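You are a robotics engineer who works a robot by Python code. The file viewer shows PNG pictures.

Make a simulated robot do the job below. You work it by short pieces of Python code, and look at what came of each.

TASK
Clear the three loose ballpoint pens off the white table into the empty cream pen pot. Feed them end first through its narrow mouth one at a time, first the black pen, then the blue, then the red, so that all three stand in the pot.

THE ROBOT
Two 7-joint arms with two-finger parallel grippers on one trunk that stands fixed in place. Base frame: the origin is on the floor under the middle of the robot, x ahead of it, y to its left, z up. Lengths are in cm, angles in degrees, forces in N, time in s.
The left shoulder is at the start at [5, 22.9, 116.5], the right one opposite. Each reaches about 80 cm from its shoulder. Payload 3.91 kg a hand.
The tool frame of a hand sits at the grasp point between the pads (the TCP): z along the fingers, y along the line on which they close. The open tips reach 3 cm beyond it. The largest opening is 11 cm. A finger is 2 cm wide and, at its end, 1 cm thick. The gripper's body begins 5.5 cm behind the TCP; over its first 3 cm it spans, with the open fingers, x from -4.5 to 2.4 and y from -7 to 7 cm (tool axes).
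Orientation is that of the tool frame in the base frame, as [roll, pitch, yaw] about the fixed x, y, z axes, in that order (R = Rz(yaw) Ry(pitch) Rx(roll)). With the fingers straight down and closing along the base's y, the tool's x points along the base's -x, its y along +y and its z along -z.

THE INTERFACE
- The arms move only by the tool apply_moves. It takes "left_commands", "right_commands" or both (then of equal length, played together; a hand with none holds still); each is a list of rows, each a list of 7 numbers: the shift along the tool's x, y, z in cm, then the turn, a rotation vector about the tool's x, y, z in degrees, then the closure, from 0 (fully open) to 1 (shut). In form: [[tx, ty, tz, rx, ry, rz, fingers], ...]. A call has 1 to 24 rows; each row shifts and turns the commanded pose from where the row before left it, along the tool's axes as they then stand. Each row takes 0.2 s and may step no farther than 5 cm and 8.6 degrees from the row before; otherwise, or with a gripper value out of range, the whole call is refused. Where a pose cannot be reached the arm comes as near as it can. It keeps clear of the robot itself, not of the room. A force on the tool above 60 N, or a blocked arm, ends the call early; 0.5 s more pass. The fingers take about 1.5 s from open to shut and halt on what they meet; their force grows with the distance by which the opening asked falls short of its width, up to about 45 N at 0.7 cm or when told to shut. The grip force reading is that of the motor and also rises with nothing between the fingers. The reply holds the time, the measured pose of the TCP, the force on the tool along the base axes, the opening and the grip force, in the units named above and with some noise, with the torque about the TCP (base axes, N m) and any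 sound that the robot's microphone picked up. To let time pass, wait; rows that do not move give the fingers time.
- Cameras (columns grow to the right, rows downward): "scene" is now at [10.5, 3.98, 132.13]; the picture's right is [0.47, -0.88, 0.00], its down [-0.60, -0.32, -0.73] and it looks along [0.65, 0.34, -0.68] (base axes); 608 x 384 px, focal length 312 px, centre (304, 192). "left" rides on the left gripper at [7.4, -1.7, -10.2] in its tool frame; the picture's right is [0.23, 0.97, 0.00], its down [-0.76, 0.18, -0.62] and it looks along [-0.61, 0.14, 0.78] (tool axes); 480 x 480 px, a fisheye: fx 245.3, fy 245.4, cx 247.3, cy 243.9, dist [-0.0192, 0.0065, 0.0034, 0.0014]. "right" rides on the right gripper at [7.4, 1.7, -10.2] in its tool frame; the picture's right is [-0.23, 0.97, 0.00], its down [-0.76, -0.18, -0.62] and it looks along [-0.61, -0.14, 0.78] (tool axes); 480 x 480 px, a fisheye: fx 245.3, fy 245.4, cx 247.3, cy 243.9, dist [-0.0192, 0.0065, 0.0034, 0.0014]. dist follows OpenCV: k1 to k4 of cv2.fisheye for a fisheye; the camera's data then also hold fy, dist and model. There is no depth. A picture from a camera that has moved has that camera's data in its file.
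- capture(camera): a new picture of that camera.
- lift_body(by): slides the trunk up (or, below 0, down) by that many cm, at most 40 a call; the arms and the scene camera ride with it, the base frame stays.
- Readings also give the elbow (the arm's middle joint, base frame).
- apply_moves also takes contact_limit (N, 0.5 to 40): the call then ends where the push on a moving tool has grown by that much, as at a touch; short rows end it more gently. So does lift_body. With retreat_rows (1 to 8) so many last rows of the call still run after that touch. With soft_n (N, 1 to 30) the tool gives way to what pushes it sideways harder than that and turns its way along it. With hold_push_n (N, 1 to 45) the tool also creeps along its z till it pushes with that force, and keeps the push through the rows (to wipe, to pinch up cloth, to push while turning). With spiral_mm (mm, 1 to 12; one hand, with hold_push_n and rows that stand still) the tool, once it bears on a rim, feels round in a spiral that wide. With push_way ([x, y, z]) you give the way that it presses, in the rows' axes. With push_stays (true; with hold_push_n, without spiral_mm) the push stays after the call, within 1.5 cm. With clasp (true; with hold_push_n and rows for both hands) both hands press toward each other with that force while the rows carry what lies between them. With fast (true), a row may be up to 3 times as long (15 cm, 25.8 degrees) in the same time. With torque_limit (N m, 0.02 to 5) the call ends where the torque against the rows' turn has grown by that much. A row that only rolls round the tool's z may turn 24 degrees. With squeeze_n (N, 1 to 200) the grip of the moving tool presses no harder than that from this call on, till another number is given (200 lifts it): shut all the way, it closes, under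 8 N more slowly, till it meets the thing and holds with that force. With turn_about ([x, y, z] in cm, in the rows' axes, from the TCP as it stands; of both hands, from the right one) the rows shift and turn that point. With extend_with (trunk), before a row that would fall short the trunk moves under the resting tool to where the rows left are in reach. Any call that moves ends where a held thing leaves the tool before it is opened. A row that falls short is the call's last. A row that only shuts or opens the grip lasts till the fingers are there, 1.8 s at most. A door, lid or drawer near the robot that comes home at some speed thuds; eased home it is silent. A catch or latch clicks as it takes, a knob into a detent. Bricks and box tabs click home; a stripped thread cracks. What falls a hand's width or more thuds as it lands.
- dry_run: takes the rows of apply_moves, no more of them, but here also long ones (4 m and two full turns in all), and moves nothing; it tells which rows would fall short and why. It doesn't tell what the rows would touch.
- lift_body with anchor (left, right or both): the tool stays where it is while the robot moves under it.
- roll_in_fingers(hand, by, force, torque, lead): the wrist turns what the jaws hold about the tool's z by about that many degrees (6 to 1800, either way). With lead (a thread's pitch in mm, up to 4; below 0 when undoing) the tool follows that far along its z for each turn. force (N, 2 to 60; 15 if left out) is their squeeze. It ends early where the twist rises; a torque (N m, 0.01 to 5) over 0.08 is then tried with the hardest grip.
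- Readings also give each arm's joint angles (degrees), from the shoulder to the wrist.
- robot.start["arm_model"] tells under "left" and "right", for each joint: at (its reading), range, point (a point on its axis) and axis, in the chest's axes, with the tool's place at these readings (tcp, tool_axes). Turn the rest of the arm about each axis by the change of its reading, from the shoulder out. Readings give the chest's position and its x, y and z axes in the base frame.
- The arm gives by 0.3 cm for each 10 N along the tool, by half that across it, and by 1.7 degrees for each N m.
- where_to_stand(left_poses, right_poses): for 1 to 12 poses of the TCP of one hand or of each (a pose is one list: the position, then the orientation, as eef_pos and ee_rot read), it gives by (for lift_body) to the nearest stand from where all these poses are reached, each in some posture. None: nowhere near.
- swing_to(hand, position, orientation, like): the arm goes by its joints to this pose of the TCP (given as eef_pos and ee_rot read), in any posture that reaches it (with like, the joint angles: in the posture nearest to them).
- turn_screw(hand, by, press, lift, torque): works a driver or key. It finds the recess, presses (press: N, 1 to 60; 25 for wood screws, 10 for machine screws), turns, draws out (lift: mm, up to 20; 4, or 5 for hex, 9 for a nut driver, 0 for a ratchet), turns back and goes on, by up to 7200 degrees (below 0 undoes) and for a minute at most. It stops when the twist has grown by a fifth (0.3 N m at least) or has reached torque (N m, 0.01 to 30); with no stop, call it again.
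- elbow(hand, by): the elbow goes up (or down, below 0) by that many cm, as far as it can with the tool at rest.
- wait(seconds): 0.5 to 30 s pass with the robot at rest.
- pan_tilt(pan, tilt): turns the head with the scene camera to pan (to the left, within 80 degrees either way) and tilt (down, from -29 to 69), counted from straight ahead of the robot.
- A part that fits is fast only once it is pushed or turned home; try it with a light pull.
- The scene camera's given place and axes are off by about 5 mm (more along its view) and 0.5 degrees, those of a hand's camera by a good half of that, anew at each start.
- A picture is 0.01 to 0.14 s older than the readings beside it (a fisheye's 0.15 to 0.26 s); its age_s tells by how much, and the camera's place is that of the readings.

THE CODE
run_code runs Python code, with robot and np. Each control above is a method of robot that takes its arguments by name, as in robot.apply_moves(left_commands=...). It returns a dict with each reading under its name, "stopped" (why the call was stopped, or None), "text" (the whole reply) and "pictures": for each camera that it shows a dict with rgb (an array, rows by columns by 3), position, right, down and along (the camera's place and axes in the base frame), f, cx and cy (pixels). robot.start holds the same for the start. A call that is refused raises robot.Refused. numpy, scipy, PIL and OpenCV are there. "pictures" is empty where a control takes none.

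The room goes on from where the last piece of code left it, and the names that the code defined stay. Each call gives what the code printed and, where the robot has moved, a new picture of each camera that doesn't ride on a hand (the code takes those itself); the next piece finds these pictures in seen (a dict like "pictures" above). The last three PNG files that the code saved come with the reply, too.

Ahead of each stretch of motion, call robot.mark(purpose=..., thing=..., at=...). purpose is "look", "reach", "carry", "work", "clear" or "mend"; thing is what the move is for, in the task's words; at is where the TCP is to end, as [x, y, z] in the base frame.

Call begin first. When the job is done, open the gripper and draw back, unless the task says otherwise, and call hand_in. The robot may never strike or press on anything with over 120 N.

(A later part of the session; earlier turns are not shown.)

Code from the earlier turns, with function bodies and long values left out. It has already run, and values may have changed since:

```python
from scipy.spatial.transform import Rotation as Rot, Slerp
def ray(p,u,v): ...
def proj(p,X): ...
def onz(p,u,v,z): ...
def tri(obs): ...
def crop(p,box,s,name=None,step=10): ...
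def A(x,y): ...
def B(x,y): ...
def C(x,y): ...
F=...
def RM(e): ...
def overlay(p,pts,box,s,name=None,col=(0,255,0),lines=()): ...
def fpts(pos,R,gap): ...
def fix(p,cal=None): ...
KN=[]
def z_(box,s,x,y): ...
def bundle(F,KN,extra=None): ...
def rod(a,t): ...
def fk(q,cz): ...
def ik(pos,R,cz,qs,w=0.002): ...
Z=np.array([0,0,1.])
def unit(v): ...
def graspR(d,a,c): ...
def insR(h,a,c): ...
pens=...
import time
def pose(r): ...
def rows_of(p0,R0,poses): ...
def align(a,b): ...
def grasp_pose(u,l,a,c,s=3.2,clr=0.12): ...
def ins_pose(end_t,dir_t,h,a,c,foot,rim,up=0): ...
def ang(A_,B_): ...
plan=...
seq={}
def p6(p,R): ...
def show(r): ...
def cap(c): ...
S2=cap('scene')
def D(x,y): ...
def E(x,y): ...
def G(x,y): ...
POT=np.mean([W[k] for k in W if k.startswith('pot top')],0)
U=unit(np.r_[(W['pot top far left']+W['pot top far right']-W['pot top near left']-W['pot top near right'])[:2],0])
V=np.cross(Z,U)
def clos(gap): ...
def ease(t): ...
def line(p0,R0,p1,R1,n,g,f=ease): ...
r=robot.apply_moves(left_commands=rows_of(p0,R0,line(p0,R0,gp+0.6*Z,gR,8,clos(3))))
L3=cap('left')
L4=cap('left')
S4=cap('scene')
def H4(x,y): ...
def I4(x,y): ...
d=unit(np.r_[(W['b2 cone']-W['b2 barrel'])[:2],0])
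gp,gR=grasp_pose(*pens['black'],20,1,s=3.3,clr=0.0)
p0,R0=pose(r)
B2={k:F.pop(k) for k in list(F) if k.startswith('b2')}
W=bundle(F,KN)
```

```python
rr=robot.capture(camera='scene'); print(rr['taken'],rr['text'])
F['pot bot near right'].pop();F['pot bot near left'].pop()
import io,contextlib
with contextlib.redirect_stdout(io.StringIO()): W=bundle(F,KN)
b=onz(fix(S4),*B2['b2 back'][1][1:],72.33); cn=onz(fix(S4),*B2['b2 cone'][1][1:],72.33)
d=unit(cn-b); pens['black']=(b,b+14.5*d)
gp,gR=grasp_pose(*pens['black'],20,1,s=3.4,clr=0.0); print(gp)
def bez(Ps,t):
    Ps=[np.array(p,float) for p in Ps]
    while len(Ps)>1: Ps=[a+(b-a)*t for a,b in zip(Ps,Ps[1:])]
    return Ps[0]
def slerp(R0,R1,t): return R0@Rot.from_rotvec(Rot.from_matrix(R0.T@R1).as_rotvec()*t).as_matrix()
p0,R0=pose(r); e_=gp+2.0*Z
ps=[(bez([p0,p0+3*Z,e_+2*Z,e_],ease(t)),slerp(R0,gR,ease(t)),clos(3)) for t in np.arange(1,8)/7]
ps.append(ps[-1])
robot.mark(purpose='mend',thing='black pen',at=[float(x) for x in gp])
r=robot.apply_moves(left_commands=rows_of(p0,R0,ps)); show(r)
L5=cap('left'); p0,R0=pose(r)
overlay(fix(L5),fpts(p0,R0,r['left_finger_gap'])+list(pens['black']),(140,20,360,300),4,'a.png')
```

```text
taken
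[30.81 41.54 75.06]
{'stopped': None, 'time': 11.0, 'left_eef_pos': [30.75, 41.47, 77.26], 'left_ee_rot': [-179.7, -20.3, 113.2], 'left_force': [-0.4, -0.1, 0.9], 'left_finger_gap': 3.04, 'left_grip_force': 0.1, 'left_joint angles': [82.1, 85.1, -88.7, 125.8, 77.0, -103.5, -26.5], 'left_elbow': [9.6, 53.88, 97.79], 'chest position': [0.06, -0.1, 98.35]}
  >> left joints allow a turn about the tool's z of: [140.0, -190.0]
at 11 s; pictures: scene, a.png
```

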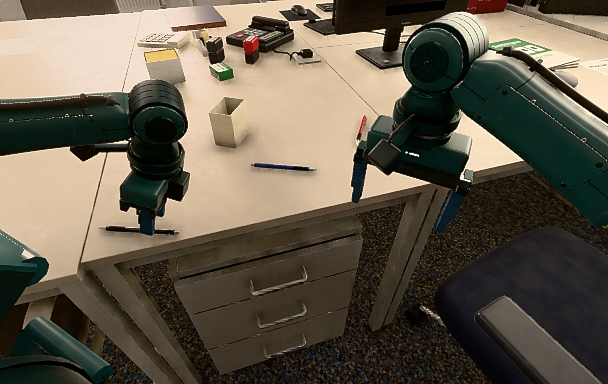

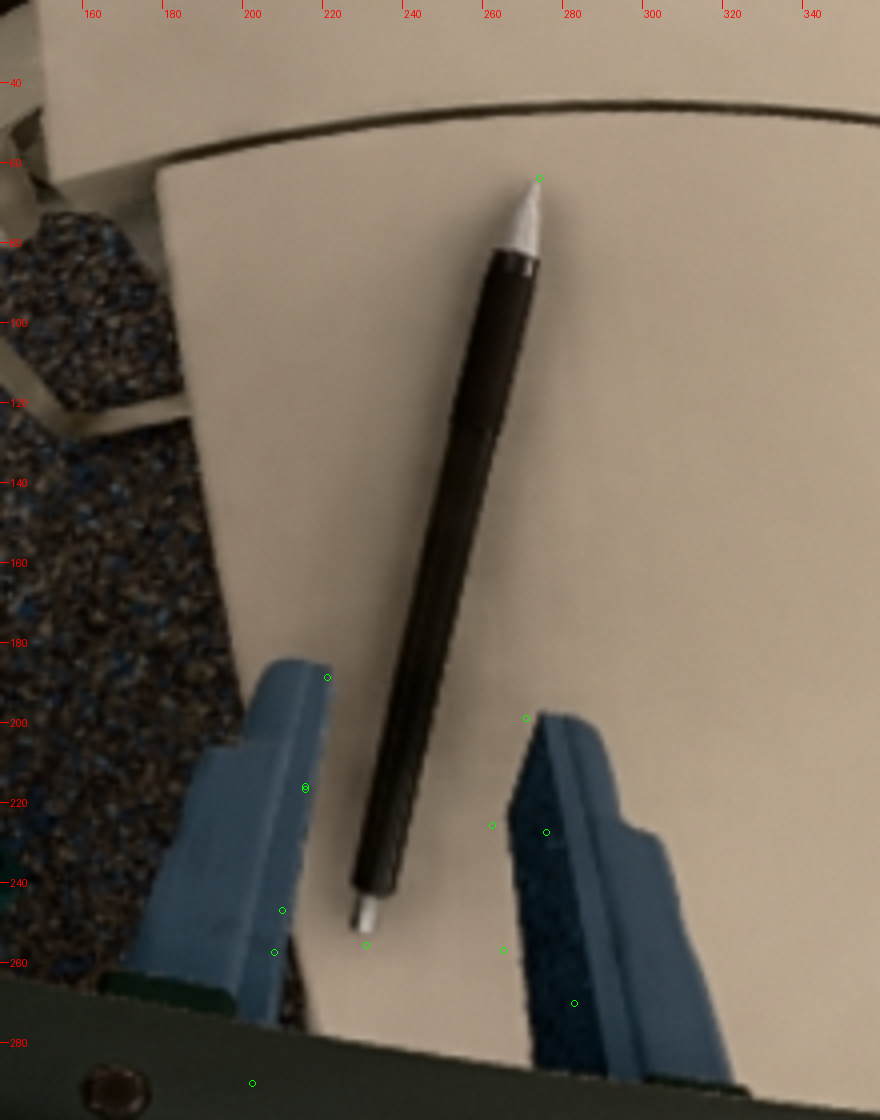

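```python
robot.mark(purpose='reach',thing='black pen',at=[float(x) for x in gp])
p0,R0=pose(r)
zs=[1.7,1.2,.8,.5,.3,.18,.06,-.06,-.18,-.3,-.42,-.54]
ps=[(gp+z*Z,gR,clos(3)) for z in zs]
r=robot.apply_moves(left_commands=rows_of(p0,R0,ps),contact_limit=3); show(r)
L6=cap('left'); p0,R0=pose(r)
print('corner',p0+R0@np.array([-1,0,3]))
overlay(fix(L6),fpts(p0,R0,r['left_finger_gap'])+list(pens['black']),(140,20,360,300),4,'a.png')
```

```text
{'stopped': "stopped in row 9 (left hand): the force on the tool changed by as much as was asked; the commanded pose now lies on the row's line, as far along as the tool got", 'time': 13.2, 'left_eef_pos': [30.89, 41.63, 75.17], 'left_ee_rot': [179.8, -19.8, 113.9], 'left_force': [0.0, -0.3, 0.6], 'left_finger_gap': 3.04, 'left_grip_force': 0.1, 'left_joint angles': [79.5, 84.9, -90.1, 125.2, 74.5, -99.8, -25.5], 'left_elbow': [9.96, 53.56, 97.77], 'chest position': [0.06, -0.1, 98.34]}
  >> left joints allow a turn about the tool's z of: [140.0, -190.0]
  >> stopped in row 9 (left hand): the force on the tool changed by as much as was asked; the commanded pose now lies on the row's line, as far along as the tool got
corner [30.87 41.7  72.01]
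at 13 s; pictures: scene, a.png
```

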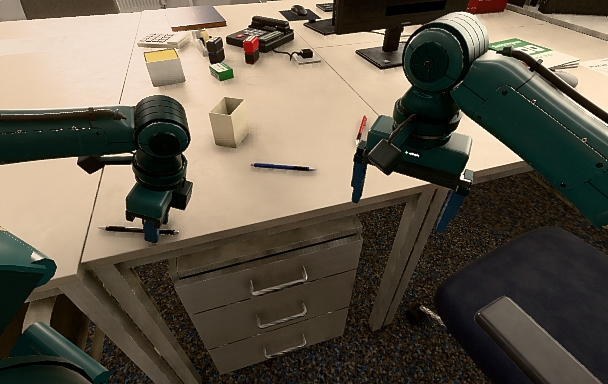

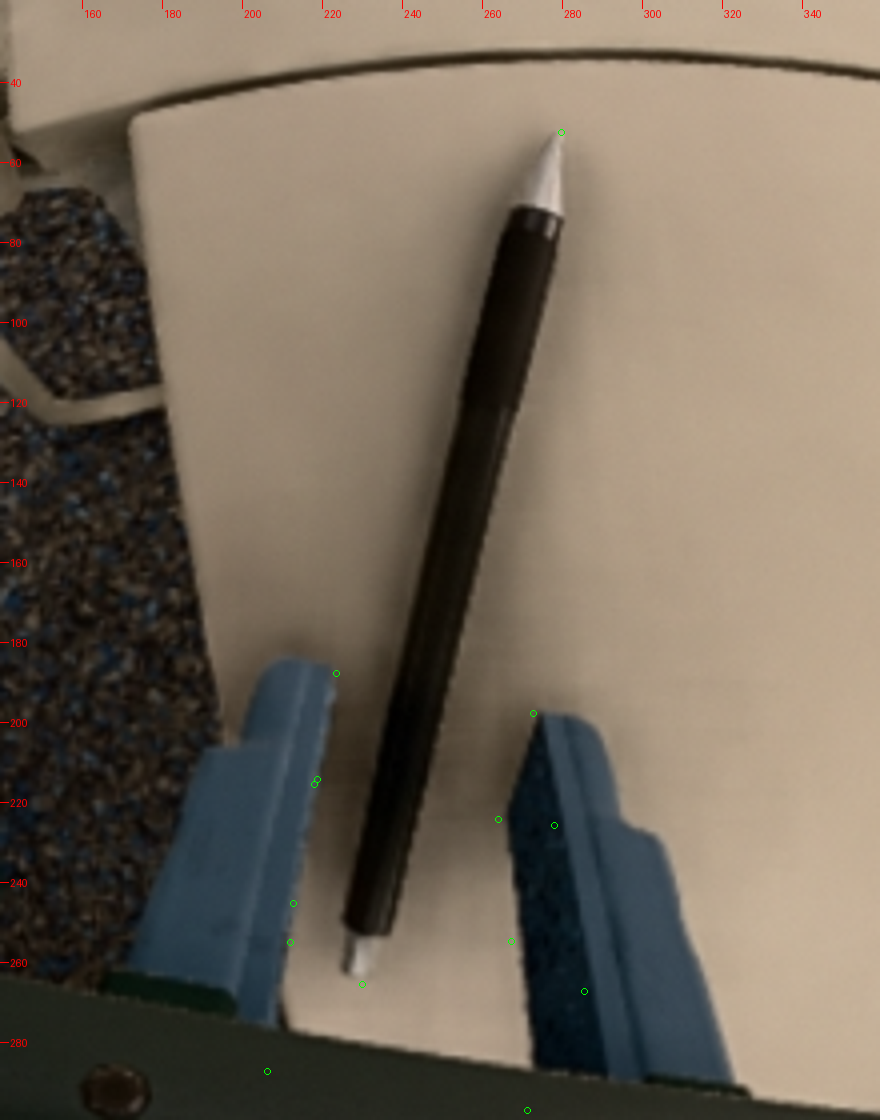

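```python
TZ=71.95
r=robot.apply_moves(left_commands=[[0,0,0,0,0,0,1]],squeeze_n=20); show(r)
L7=cap('left'); p0,R0=pose(r)
overlay(fix(L7),fpts(p0,R0,r['left_finger_gap'])+list(pens['black']),(140,20,360,300),4,'a.png')
```

```text
{'stopped': None, 'time': 15.1, 'left_eef_pos': [30.88, 41.64, 75.17], 'left_ee_rot': [179.8, -19.8, 113.9], 'left_force': [0.5, 0.0, 0.2], 'left_finger_gap': 0.7, 'left_grip_force': 35.8, 'left_joint angles': [79.5, 84.9, -90.1, 125.3, 74.5, -99.8, -25.5], 'left_elbow': [9.96, 53.56, 97.77], 'chest position': [0.06, -0.1, 98.35]}
  >> left joints allow a turn about the tool's z of: [140.0, -190.0]
at 15 s; pictures: scene, a.png
```

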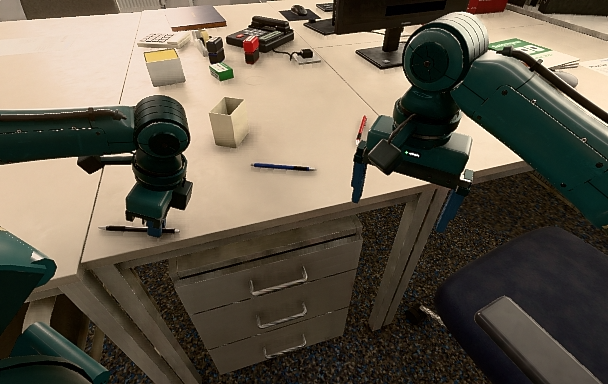

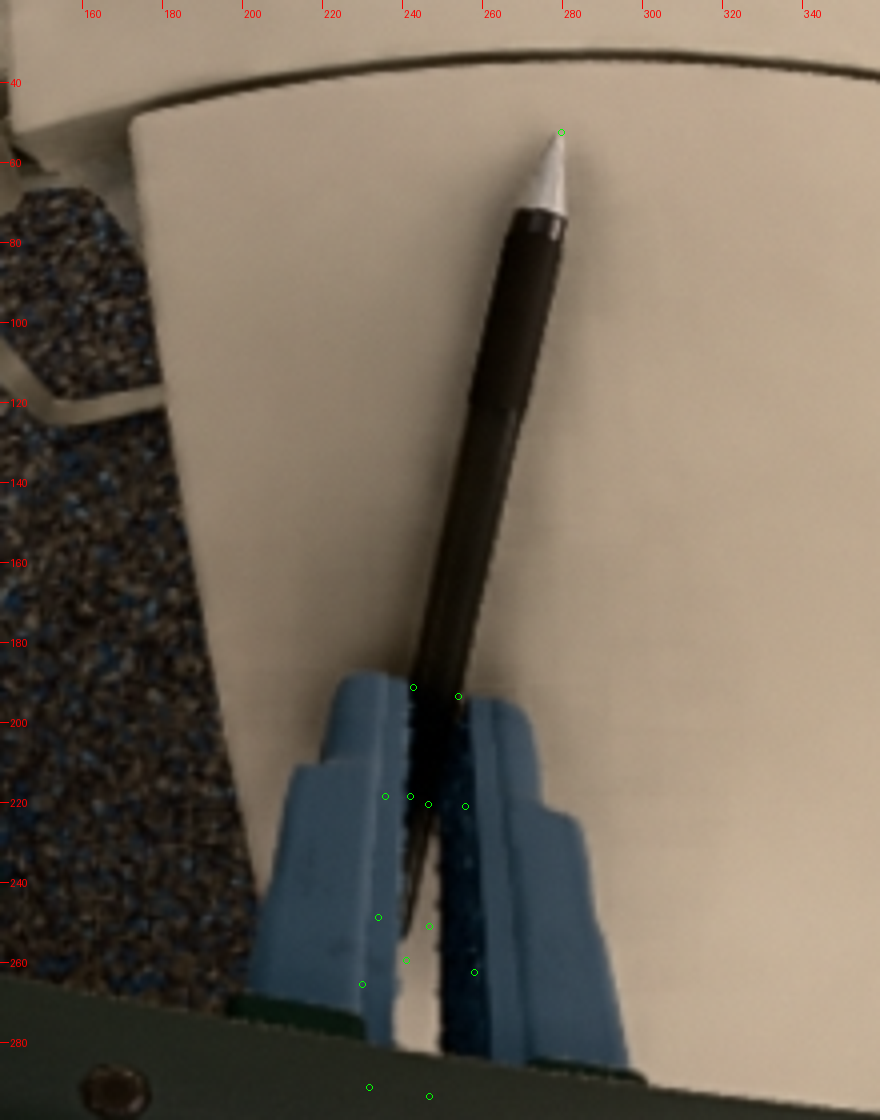

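```python
def inhand(p0,R0,u,l):
    et=R0.T@(l-p0); dt=R0.T@unit(l-u); et[1]=0; dt[1]=0
    return et,unit(dt)
def potc(X): return np.array([(X-POT)@U,(X-POT)@V,X[2]])
def check(rows):
    a=np.array(rows); m=(np.linalg.norm(a[:,:3],axis=1).max(),np.linalg.norm(a[:,3:6],axis=1).max()); print('max step',np.array(m),len(rows)); return m[0]<=5 and m[1]<=8.6
p0,R0=pose(r)
et,dt=inhand(p0,R0,*pens['black']); print(et,dt)
a,c,h,foot,rim=plan['black']
hp,hR=ins_pose(et,dt,h,a,c,foot,rim,11.5)
N=21
ps=[(bez([p0,p0+20*Z,hp+3*Z-4*unit(np.r_[(hp-p0)[:2],0]),hp],ease(t)),slerp(R0,hR,ease(np.clip((t-.12)/.88,0,1))),1) for t in np.arange(1,N+1)/N]
ps.append(ps[-1])
tips=np.array([potc(p+R@et) for p,R,g in ps]); print(tips[::2])
rows=rows_of(p0,R0,ps); ok=check(rows); dr=robot.dry_run(left_commands=rows)['text']; print(dr)
near=(abs(tips[:,0])<7)&(abs(tips[:,1])<6)
assert ok and 'every row' in dr and tips[near,2].min()>82.5 and tips[:,2].min()>72.4
robot.mark(purpose='carry',thing='black pen',at=[float(x) for x in ins_pose(et,dt,h,a,c,foot,rim,0)[0]])
r=robot.apply_moves(left_commands=rows); show(r)
L8=cap('left');S8=cap('scene'); p0,R0=pose(r)
RIM=[W['pot top near right'],W['pot top near left'],W['pot top far left'],W['pot top far right']]
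def look(Lx,Sx,box=(140,0,400,280)):
    p0,R0=pose(r); e=p0+R0@et
    pts=[e,e-14.5*(R0@dt)]+RIM
    overlay(fix(Lx),pts,box,4,'a.png'); overlay(fix(Sx),pts,(150,0,310,170),6,'b.png')
look(L8,S8)
```

```text
[9.79 0.   6.54] [0.94 0.   0.34]
[[-32.52  10.39  72.72]
 [-32.29  10.37  75.47]
 [-31.19  10.1   79.19]
 [-28.36   9.37  82.52]
 [-23.43   8.08  84.76]
 [-16.93   6.24  85.72]
 [-10.06   4.06  85.65]
 [ -4.11   1.88  85.03]
 [  0.06   0.06  84.3 ]
 [  2.31  -1.14  83.77]
 [  2.99  -1.57  83.57]]
max step [3.5  7.48] 22
every row is in reach
{'stopped': None, 'time': 19.5, 'left_eef_pos': [62.78, 48.12, 95.16], 'left_ee_rot': [179.5, 59.9, 164.3], 'left_force': [0.0, 0.5, 0.3], 'left_finger_gap': 0.73, 'left_grip_force': 35.2, 'left_joint angles': [81.4, 68.9, -64.8, 72.3, 97.6, -47.3, -18.2], 'left_elbow': [17.82, 51.39, 97.16], 'chest position': [0.08, 0.01, 98.19]}
  >> left joints allow a turn about the tool's z of: [150.0, -190.0]
at 20 s; pictures: scene, a.png, b.png
```

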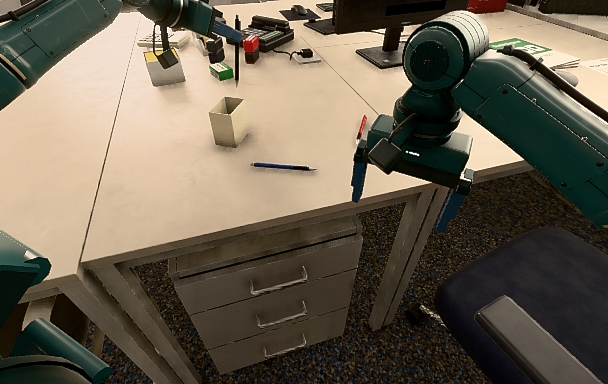

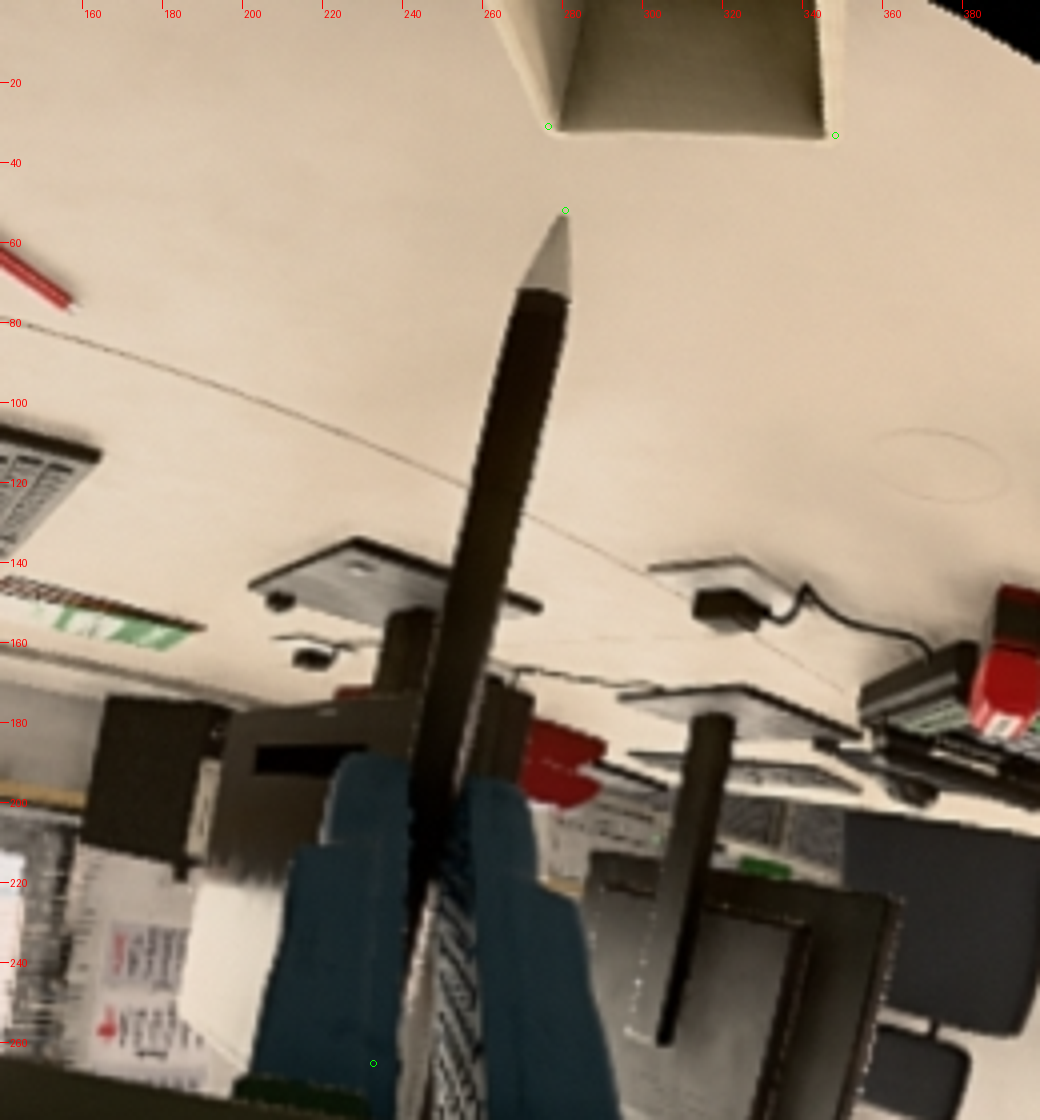

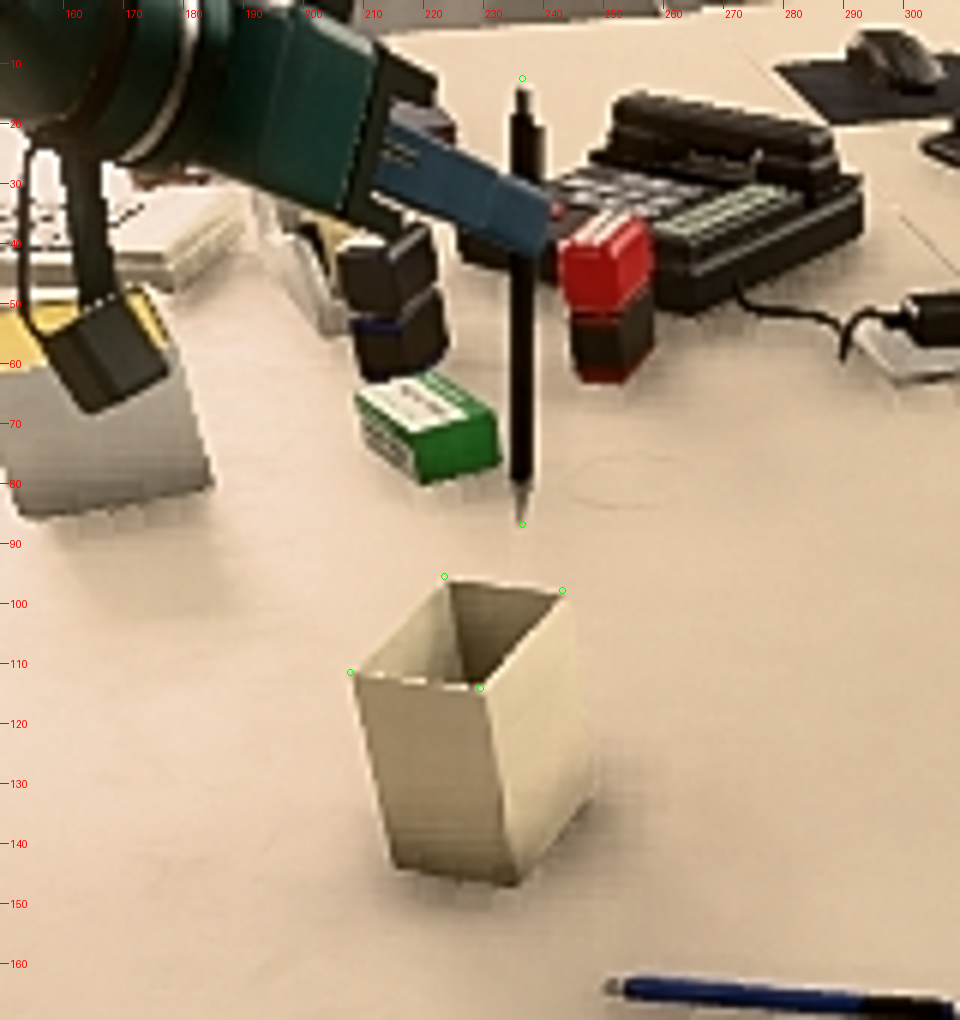

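```python
def insert(foot,rim):
    global r
    p0,R0=pose(r)
    p1,R1=ins_pose(et,dt,h,a,c,foot,rim,1.3)
    inw=-unit(rim[0]*U+rim[1]*V)*0.8
    ps=[(bez([p0,p0+(p1-p0)/3+inw,p0+2*(p1-p0)/3+inw*.4,p1],ease(t)),slerp(R0,R1,ease(t)),1) for t in np.arange(1,10)/9]
    r=robot.apply_moves(left_commands=rows_of(p0,R0,ps)); show(r)
    if r['stopped']: return
    p0,R0=pose(r); print('end',potc(p0+R0@et))
    ps=[(*ins_pose(et,dt,h,a,c,foot,rim,u),1) for u in (1.0,.7,.5,.35,.2,.05,-.1,-.25,-.4)]
    r=robot.apply_moves(left_commands=rows_of(p0,R0,ps),contact_limit=2); show(r)
    p0,R0=pose(r); print('end',potc(p0+R0@et))
insert(foot,rim)
L9=cap('left');S9=cap('scene'); look(L9,S9)
```

```text
{'stopped': None, 'time': 21.8, 'left_eef_pos': [61.09, 48.51, 85.28], 'left_ee_rot': [179.5, 59.7, 164.9], 'left_force': [0.3, 0.7, -0.4], 'left_finger_gap': 0.73, 'left_grip_force': 35.4, 'left_joint angles': [69.7, 73.7, -69.5, 77.4, 104.0, -32.1, -23.1], 'left_elbow': [15.15, 52.27, 95.46], 'chest position': [0.08, 0.01, 98.23]}
  >> left joints allow a turn about the tool's z of: [150.0, -200.0]
end [ 1.38 -0.83 73.53]
{'stopped': "stopped in row 9 (left hand): the force on the tool changed by as much as was asked; the commanded pose now lies on the row's line, as far along as the tool got", 'time': 24.0, 'left_eef_pos': [60.86, 48.8, 84.08], 'left_ee_rot': [-179.7, 60.1, 165.0], 'left_force': [-0.1, -0.8, 0.8], 'left_finger_gap': 0.73, 'left_grip_force': 35.5, 'left_joint angles': [67.0, 73.8, -68.6, 76.8, 107.5, -30.5, -27.1], 'left_elbow': [14.84, 52.51, 94.74], 'chest position': [0.08, 0.01, 98.23]}
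  >> left joints allow a turn about the tool's z of: [140.0, -200.0]
  >> stopped in row 9 (left hand): the force on the tool changed by as much as was asked; the commanded pose now lies on the row's line, as far along as the tool got
end [ 1.25 -0.61 72.34]
at 24 s; pictures: scene, a.png, b.png
```

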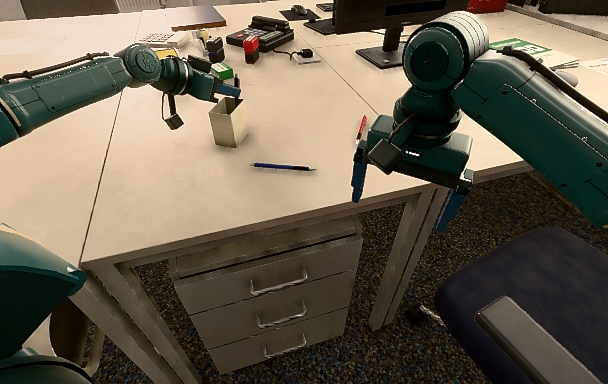

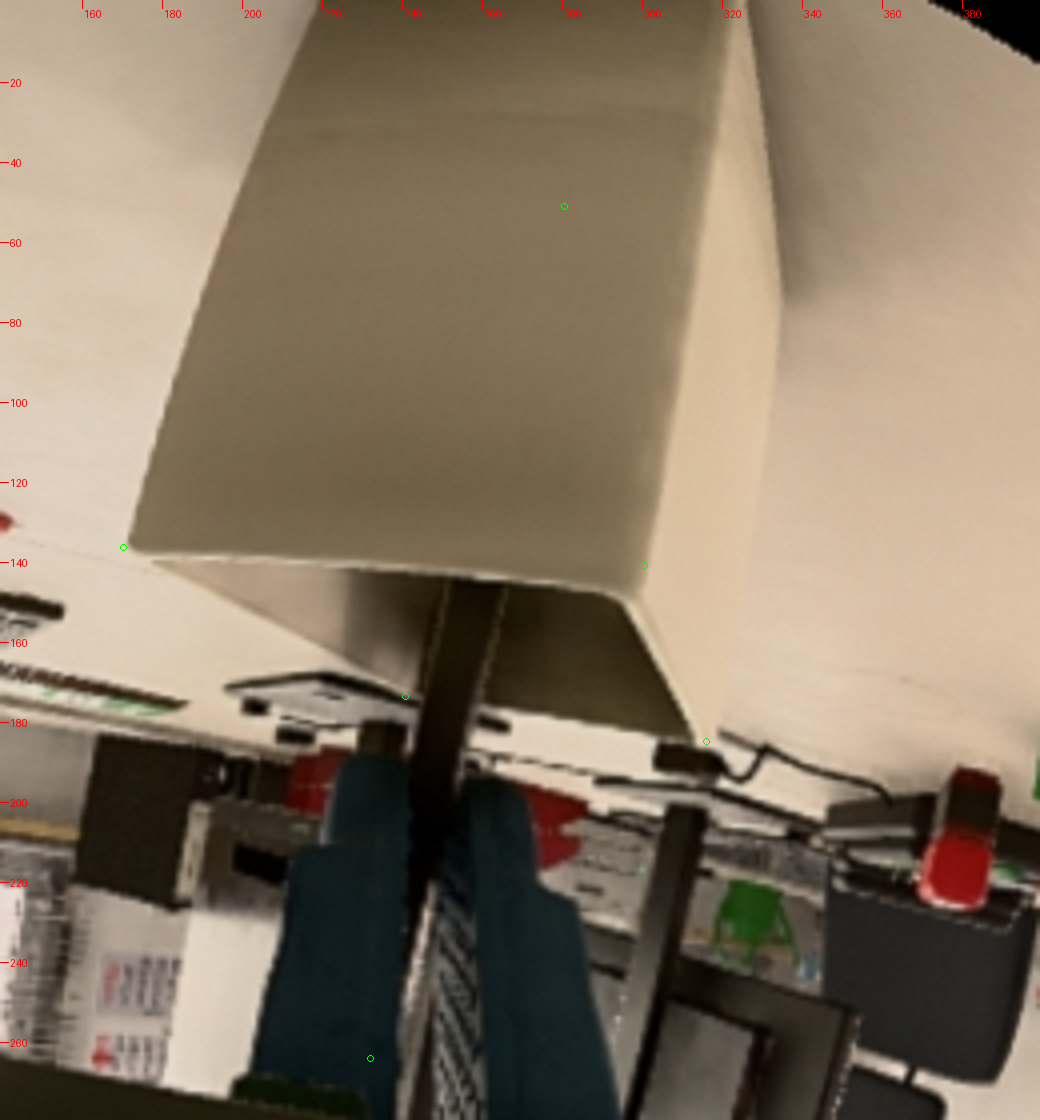

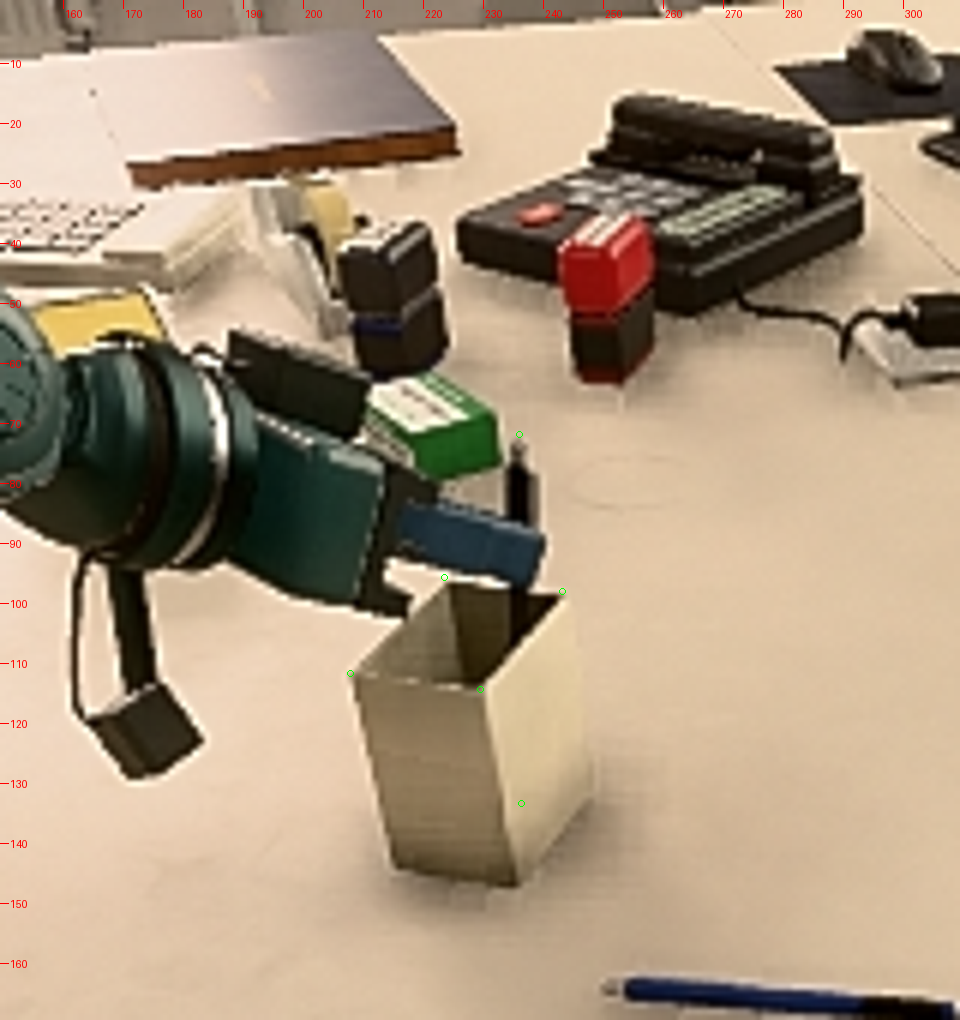

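```python
def handpts(gap):
    P_=[]
    for s in(-1,1):
        for x in(-1,1):
            for z in np.arange(-5,3.1,1):
                for y in (gap/2,gap/2+(1 if z>.5 else 1.6)): P_.append((x,s*y,z))
    nf=len(P_)
    for x in(-4.5,-2,0,2.4):
        for y in np.linspace(-7,7,11):
            for z in(-5.5,-7,-8.5,-10.5): P_.append((x,y,z))
    for x in(5.5,7.5,10.5):
        for y in(-4,-2,0.3):
            for z in(-9,-11,-13.5): P_.append((x,y,z))
    for t in np.linspace(0,6.28,10):
        for z in(-12,-15,-19,-23): P_.append((4.5*np.cos(t),4.5*np.sin(t),z))
    return np.array(P_),nf
def dpot(X):
    q=np.c_[(X-POT)@U,(X-POT)@V,X[:,2]-POT[2]]
    return np.linalg.norm(np.c_[np.maximum(abs(q[:,0])-3.8,0),np.maximum(abs(q[:,1])-2.6,0),np.maximum(q[:,2],0)],axis=1).min()
def dseg(X,a_,b_):
    t=np.clip((X-a_)@(b_-a_)/((b_-a_)@(b_-a_)),0,1); return np.linalg.norm(X-(a_+t[:,None]*(b_-a_)),axis=1).min()-.5
def standing(foot,rim):
    f=np.r_[POT[:2],72.3]+foot[0]*U+foot[1]*V; m=POT+rim[0]*U+rim[1]*V; return f,f+14.5*unit(m-f)
STAND=[standing((1.25,-.6),(3.1,-1.9))]
def clear(ps,gap):
    H,_=handpts(gap); out=[]
    for p,R,g in ps:
        X=p+H@R.T; out.append([dpot(X),min(dseg(X,*s) for s in STAND),X[:,2].min()-TZ])
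    return np.array(out)
p0,R0=pose(r)
back=p0-4*R0[:,2]+1.0*Z
ps=[(p0,R0,clos(3))]+line(p0,R0,back,R0,4,clos(3))
print(clear(ps,3).min(0))
robot.mark(purpose='clear',thing='black pen',at=[float(x) for x in back])
r=robot.apply_moves(left_commands=rows_of(p0,R0,ps)); show(r)
L10=cap('left');S10=cap('scene')
d=unit(np.r_[(W['blue back']-W['blue cone'])[:2],0]); bb=np.r_[W['blue back'][:2],72.4]
pens['blue']=(bb-14.5*d,bb)
gp,gR=grasp_pose(*pens['blue'],20,1,s=3.5,clr=0.1); print(gp)
p0,R0=pose(r); e_=gp+2.2*Z; N=21
ps=[(bez([p0,p0+np.array([-5,-4,6]),e_+np.array([-2,0,13]),e_],ease(t)),slerp(R0,gR,ease(np.clip(t/.88,0,1))),clos(3)) for t in np.arange(1,N+1)/N]; ps.append(ps[-1])
cl=clear(ps,3); print(cl.min(0))
rows=rows_of(p0,R0,ps); ok=check(rows); dr=robot.dry_run(left_commands=rows)['text']; print(dr)
overlay(fix(S10),list(STAND[0])+RIM+list(pens['blue']),(170,40,330,190),6,'b.png')
assert ok and 'every row' in dr and cl.min()>1.5
robot.mark(purpose='reach',thing='blue pen',at=[float(x) for x in gp])
r=robot.apply_moves(left_commands=rows); show(r)
L11=cap('left'); p0,R0=pose(r)
overlay(fix(L11),fpts(p0,R0,r['left_finger_gap'])+list(pens['blue']),(140,0,440,300),4,'a.png')
```

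```text
[1.26 0.81 7.51]
{'stopped': None, 'time': 25.8, 'left_eef_pos': [57.28, 49.7, 87.13], 'left_ee_rot': [-179.7, 60.1, 165.0], 'left_force': [-0.4, -0.1, 0.6], 'left_finger_gap': 3.01, 'left_grip_force': 0.2, 'left_joint angles': [67.6, 81.2, -67.1, 84.3, 107.6, -32.7, -24.3], 'left_elbow': [11.52, 53.12, 96.13], 'chest position': [0.07, 0.01, 98.23]}
  >> left joints allow a turn about the tool's z of: [150.0, -200.0]
[57.16 28.14 75.21]
[4.41 4.85 2.3 ]
max step [2.21 7.64] 22
every row is in reach
{'stopped': None, 'time': 30.4, 'left_eef_pos': [57.3, 28.14, 77.15], 'left_ee_rot': [180.0, -20.1, 110.5], 'left_force': [-0.6, 0.3, 0.2], 'left_finger_gap': 3.01, 'left_grip_force': 0.0, 'left_joint angles': [84.8, 29.0, -86.1, 60.9, 72.8, -104.6, -39.3], 'left_elbow': [32.81, 36.18, 95.83], 'chest position': [0.1, 0.05, 98.3]}
  >> left joints allow a turn about the tool's z of: [130.0, -210.0]
at 30 s; pictures: scene, b.png, a.png
```

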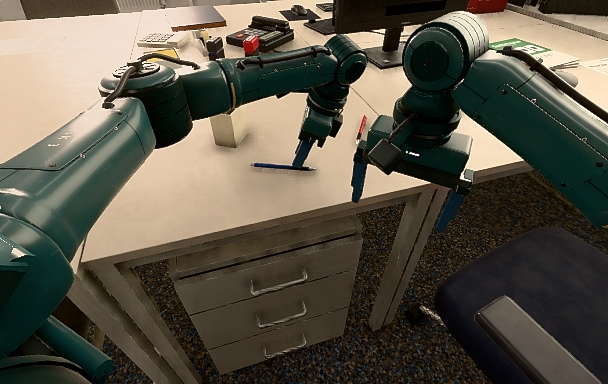

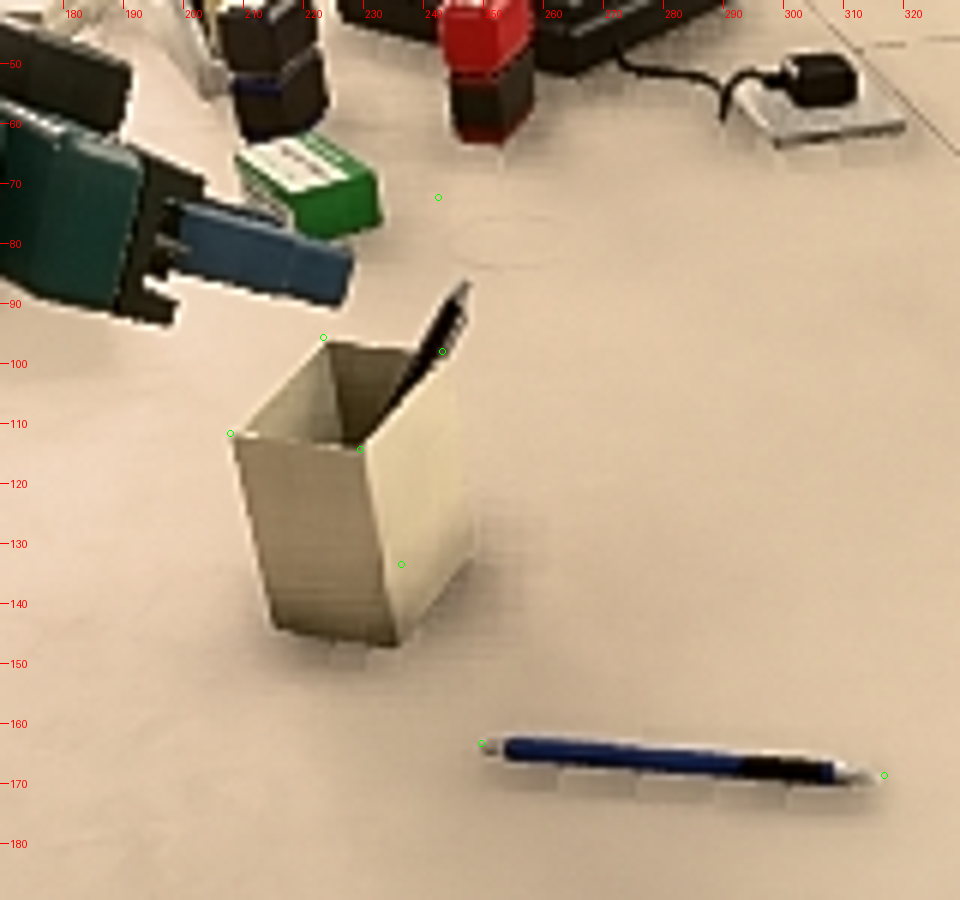

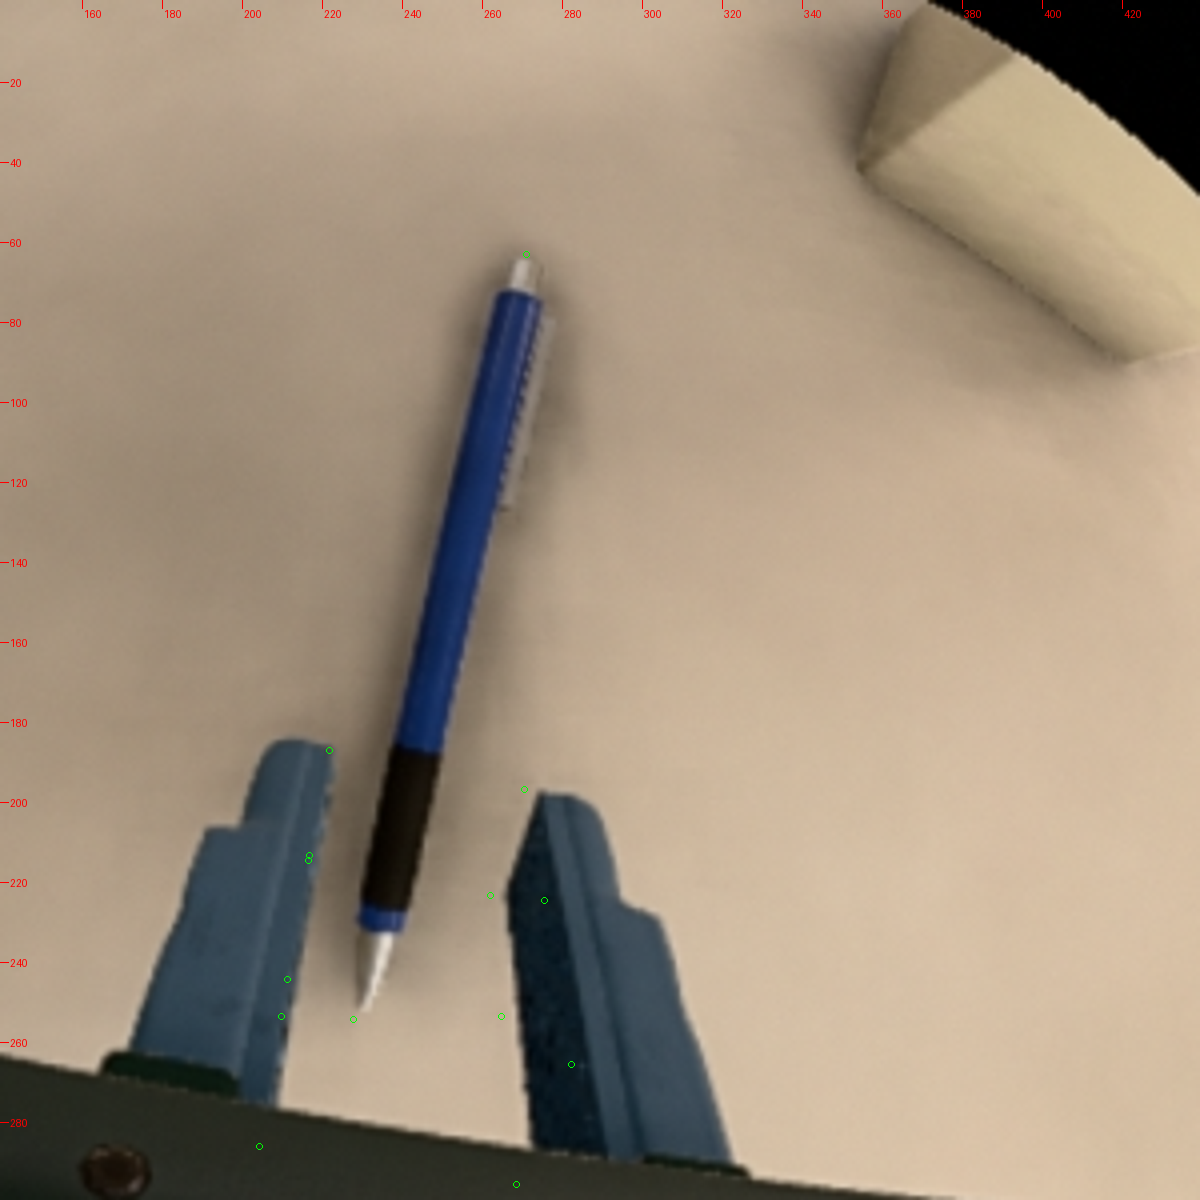

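```python
overlay(fix(L10),RIM,(150,20,370,220),5,'a.png')
overlay(fix(S10),RIM,(195,75,265,155),12,'b.png')
R10=cap('right'); crop(R10,(240,100,480,400),4,'c.png',20)
```

```text
at 30 s; pictures: a.png, b.png, c.png
```

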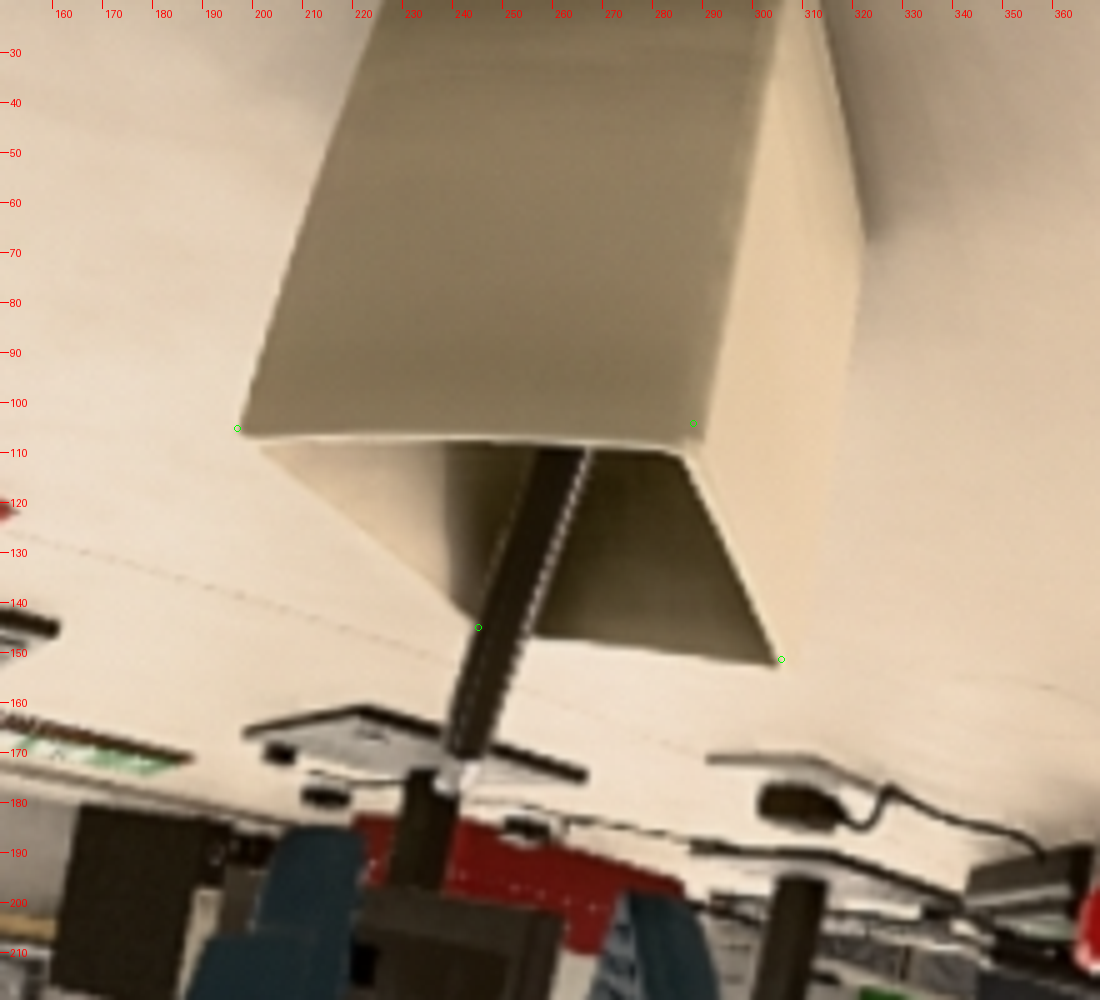

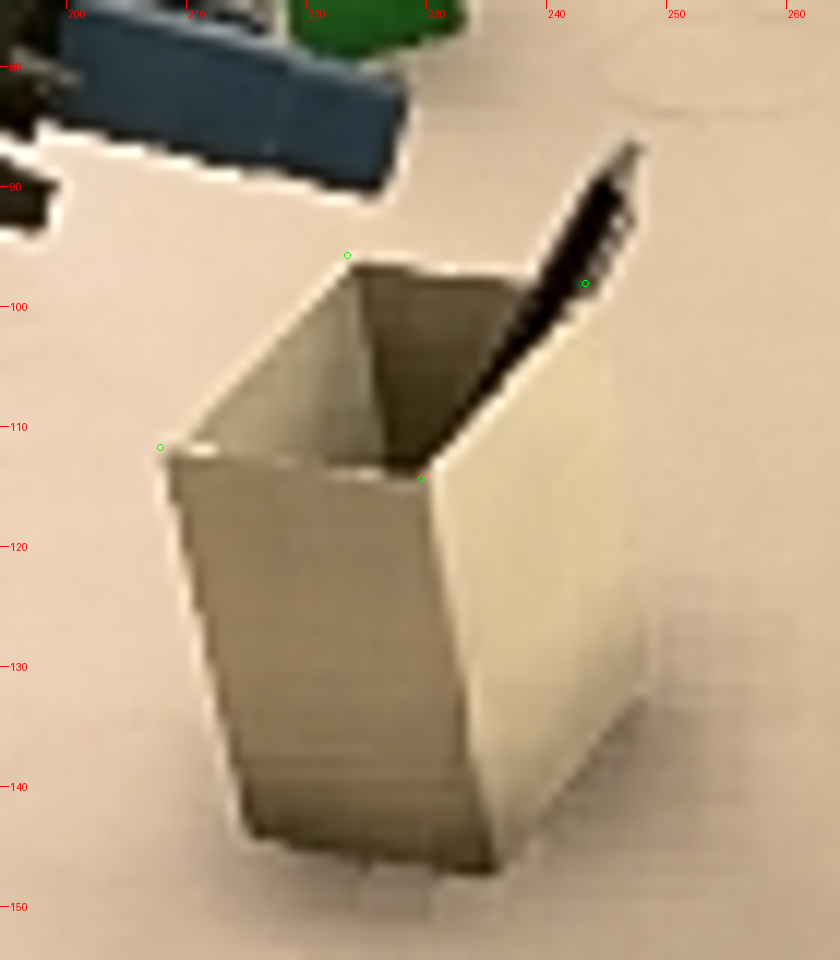

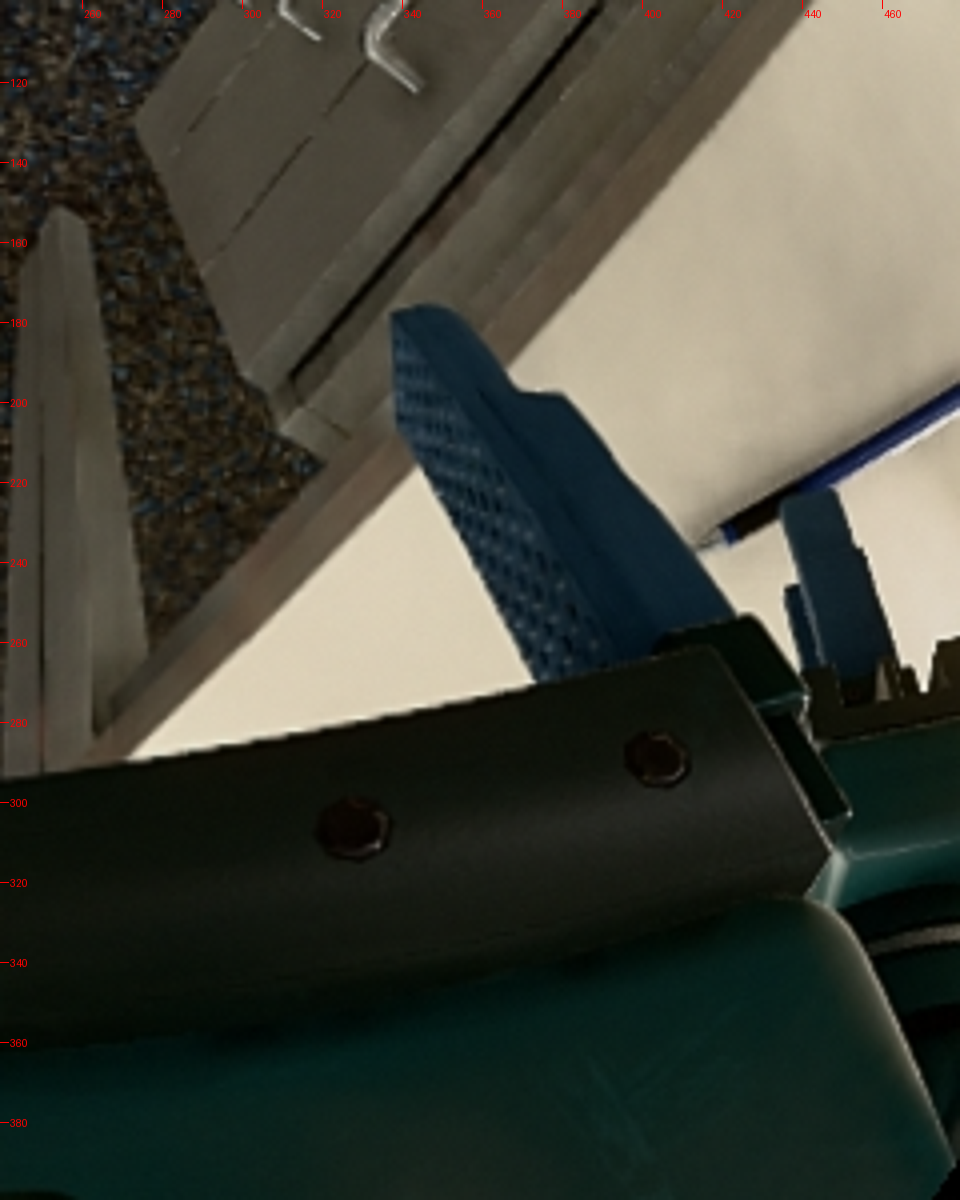

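```python
def penline(o1,o2):
    ns=[]
    for p,top,low in (o1,o2):
        ns.append(np.cross(ray(fix(p),*top)[1],ray(fix(p),*low)[1]))
    dd=unit(np.cross(*ns)); dd*=-np.sign(dd[2])
    T,e=tri([(fix(p),*top) for p,top,low in (o1,o2)])
    print('top',potc(T),e,'foot',potc(T+14.4*dd),'tilt',np.degrees(np.arccos(-dd[2])))
    return T+14.4*dd,T
STAND=[penline((L10,z_((150,20),5,450,780),z_((150,20),5,565,450)),(S10,z_((195,75),12,637,142),z_((195,75),12,500,365)))]
u=onz(fix(L11),*z_((140,0),4,362,1013),72.4); l=onz(fix(L11),*z_((140,0),4,527,258),72.4); print(u,l,pens['blue'],np.linalg.norm(l-u))
pens['blue']=((u+pens['blue'][0])/2,(l+pens['blue'][1])/2)
gp,gR=grasp_pose(*pens['blue'],20,1,s=3.4,clr=0.1); print(gp)
p0,R0=pose(r)
ps=[(gp+z*Z,gR,clos(3)) for z in (1.5,1.0,.55,.25,.08,0)]
r=robot.apply_moves(left_commands=rows_of(p0,R0,ps),contact_limit=3); show(r)
L12=cap('left'); p0,R0=pose(r)
print('corner',p0+R0@np.array([-1,0,3]))
overlay(fix(L12),fpts(p0,R0,r['left_finger_gap'])+list(pens['blue']),(140,20,360,300),4,'a.png')
```

```text
top [ 5.27 -3.19 82.91] [0.1, 0.1] foot [-4.03  2.35 73.41] tilt 48.73124519807175
[58.3  25.41 72.4 ] [53.26 38.76 72.4 ] (array([58.24, 25.22, 72.4 ]), array([53.22, 38.83, 72.4 ])) 14.268222639558466
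[57.21 28.14 75.21]
{'stopped': None, 'time': 31.9, 'left_eef_pos': [57.22, 28.13, 75.27], 'left_ee_rot': [179.9, -20.0, 110.5], 'left_force': [0.1, -0.1, -0.1], 'left_finger_gap': 3.01, 'left_grip_force': 0.0, 'left_joint angles': [83.5, 28.8, -87.8, 60.3, 73.0, -102.0, -38.9], 'left_elbow': [32.94, 35.91, 95.22], 'chest position': [-0.1, 0.04, 98.4]}
  >> left joints allow a turn about the tool's z of: [130.0, -220.0]
corner [57.19 28.21 72.11]
at 32 s; pictures: scene, a.png
```

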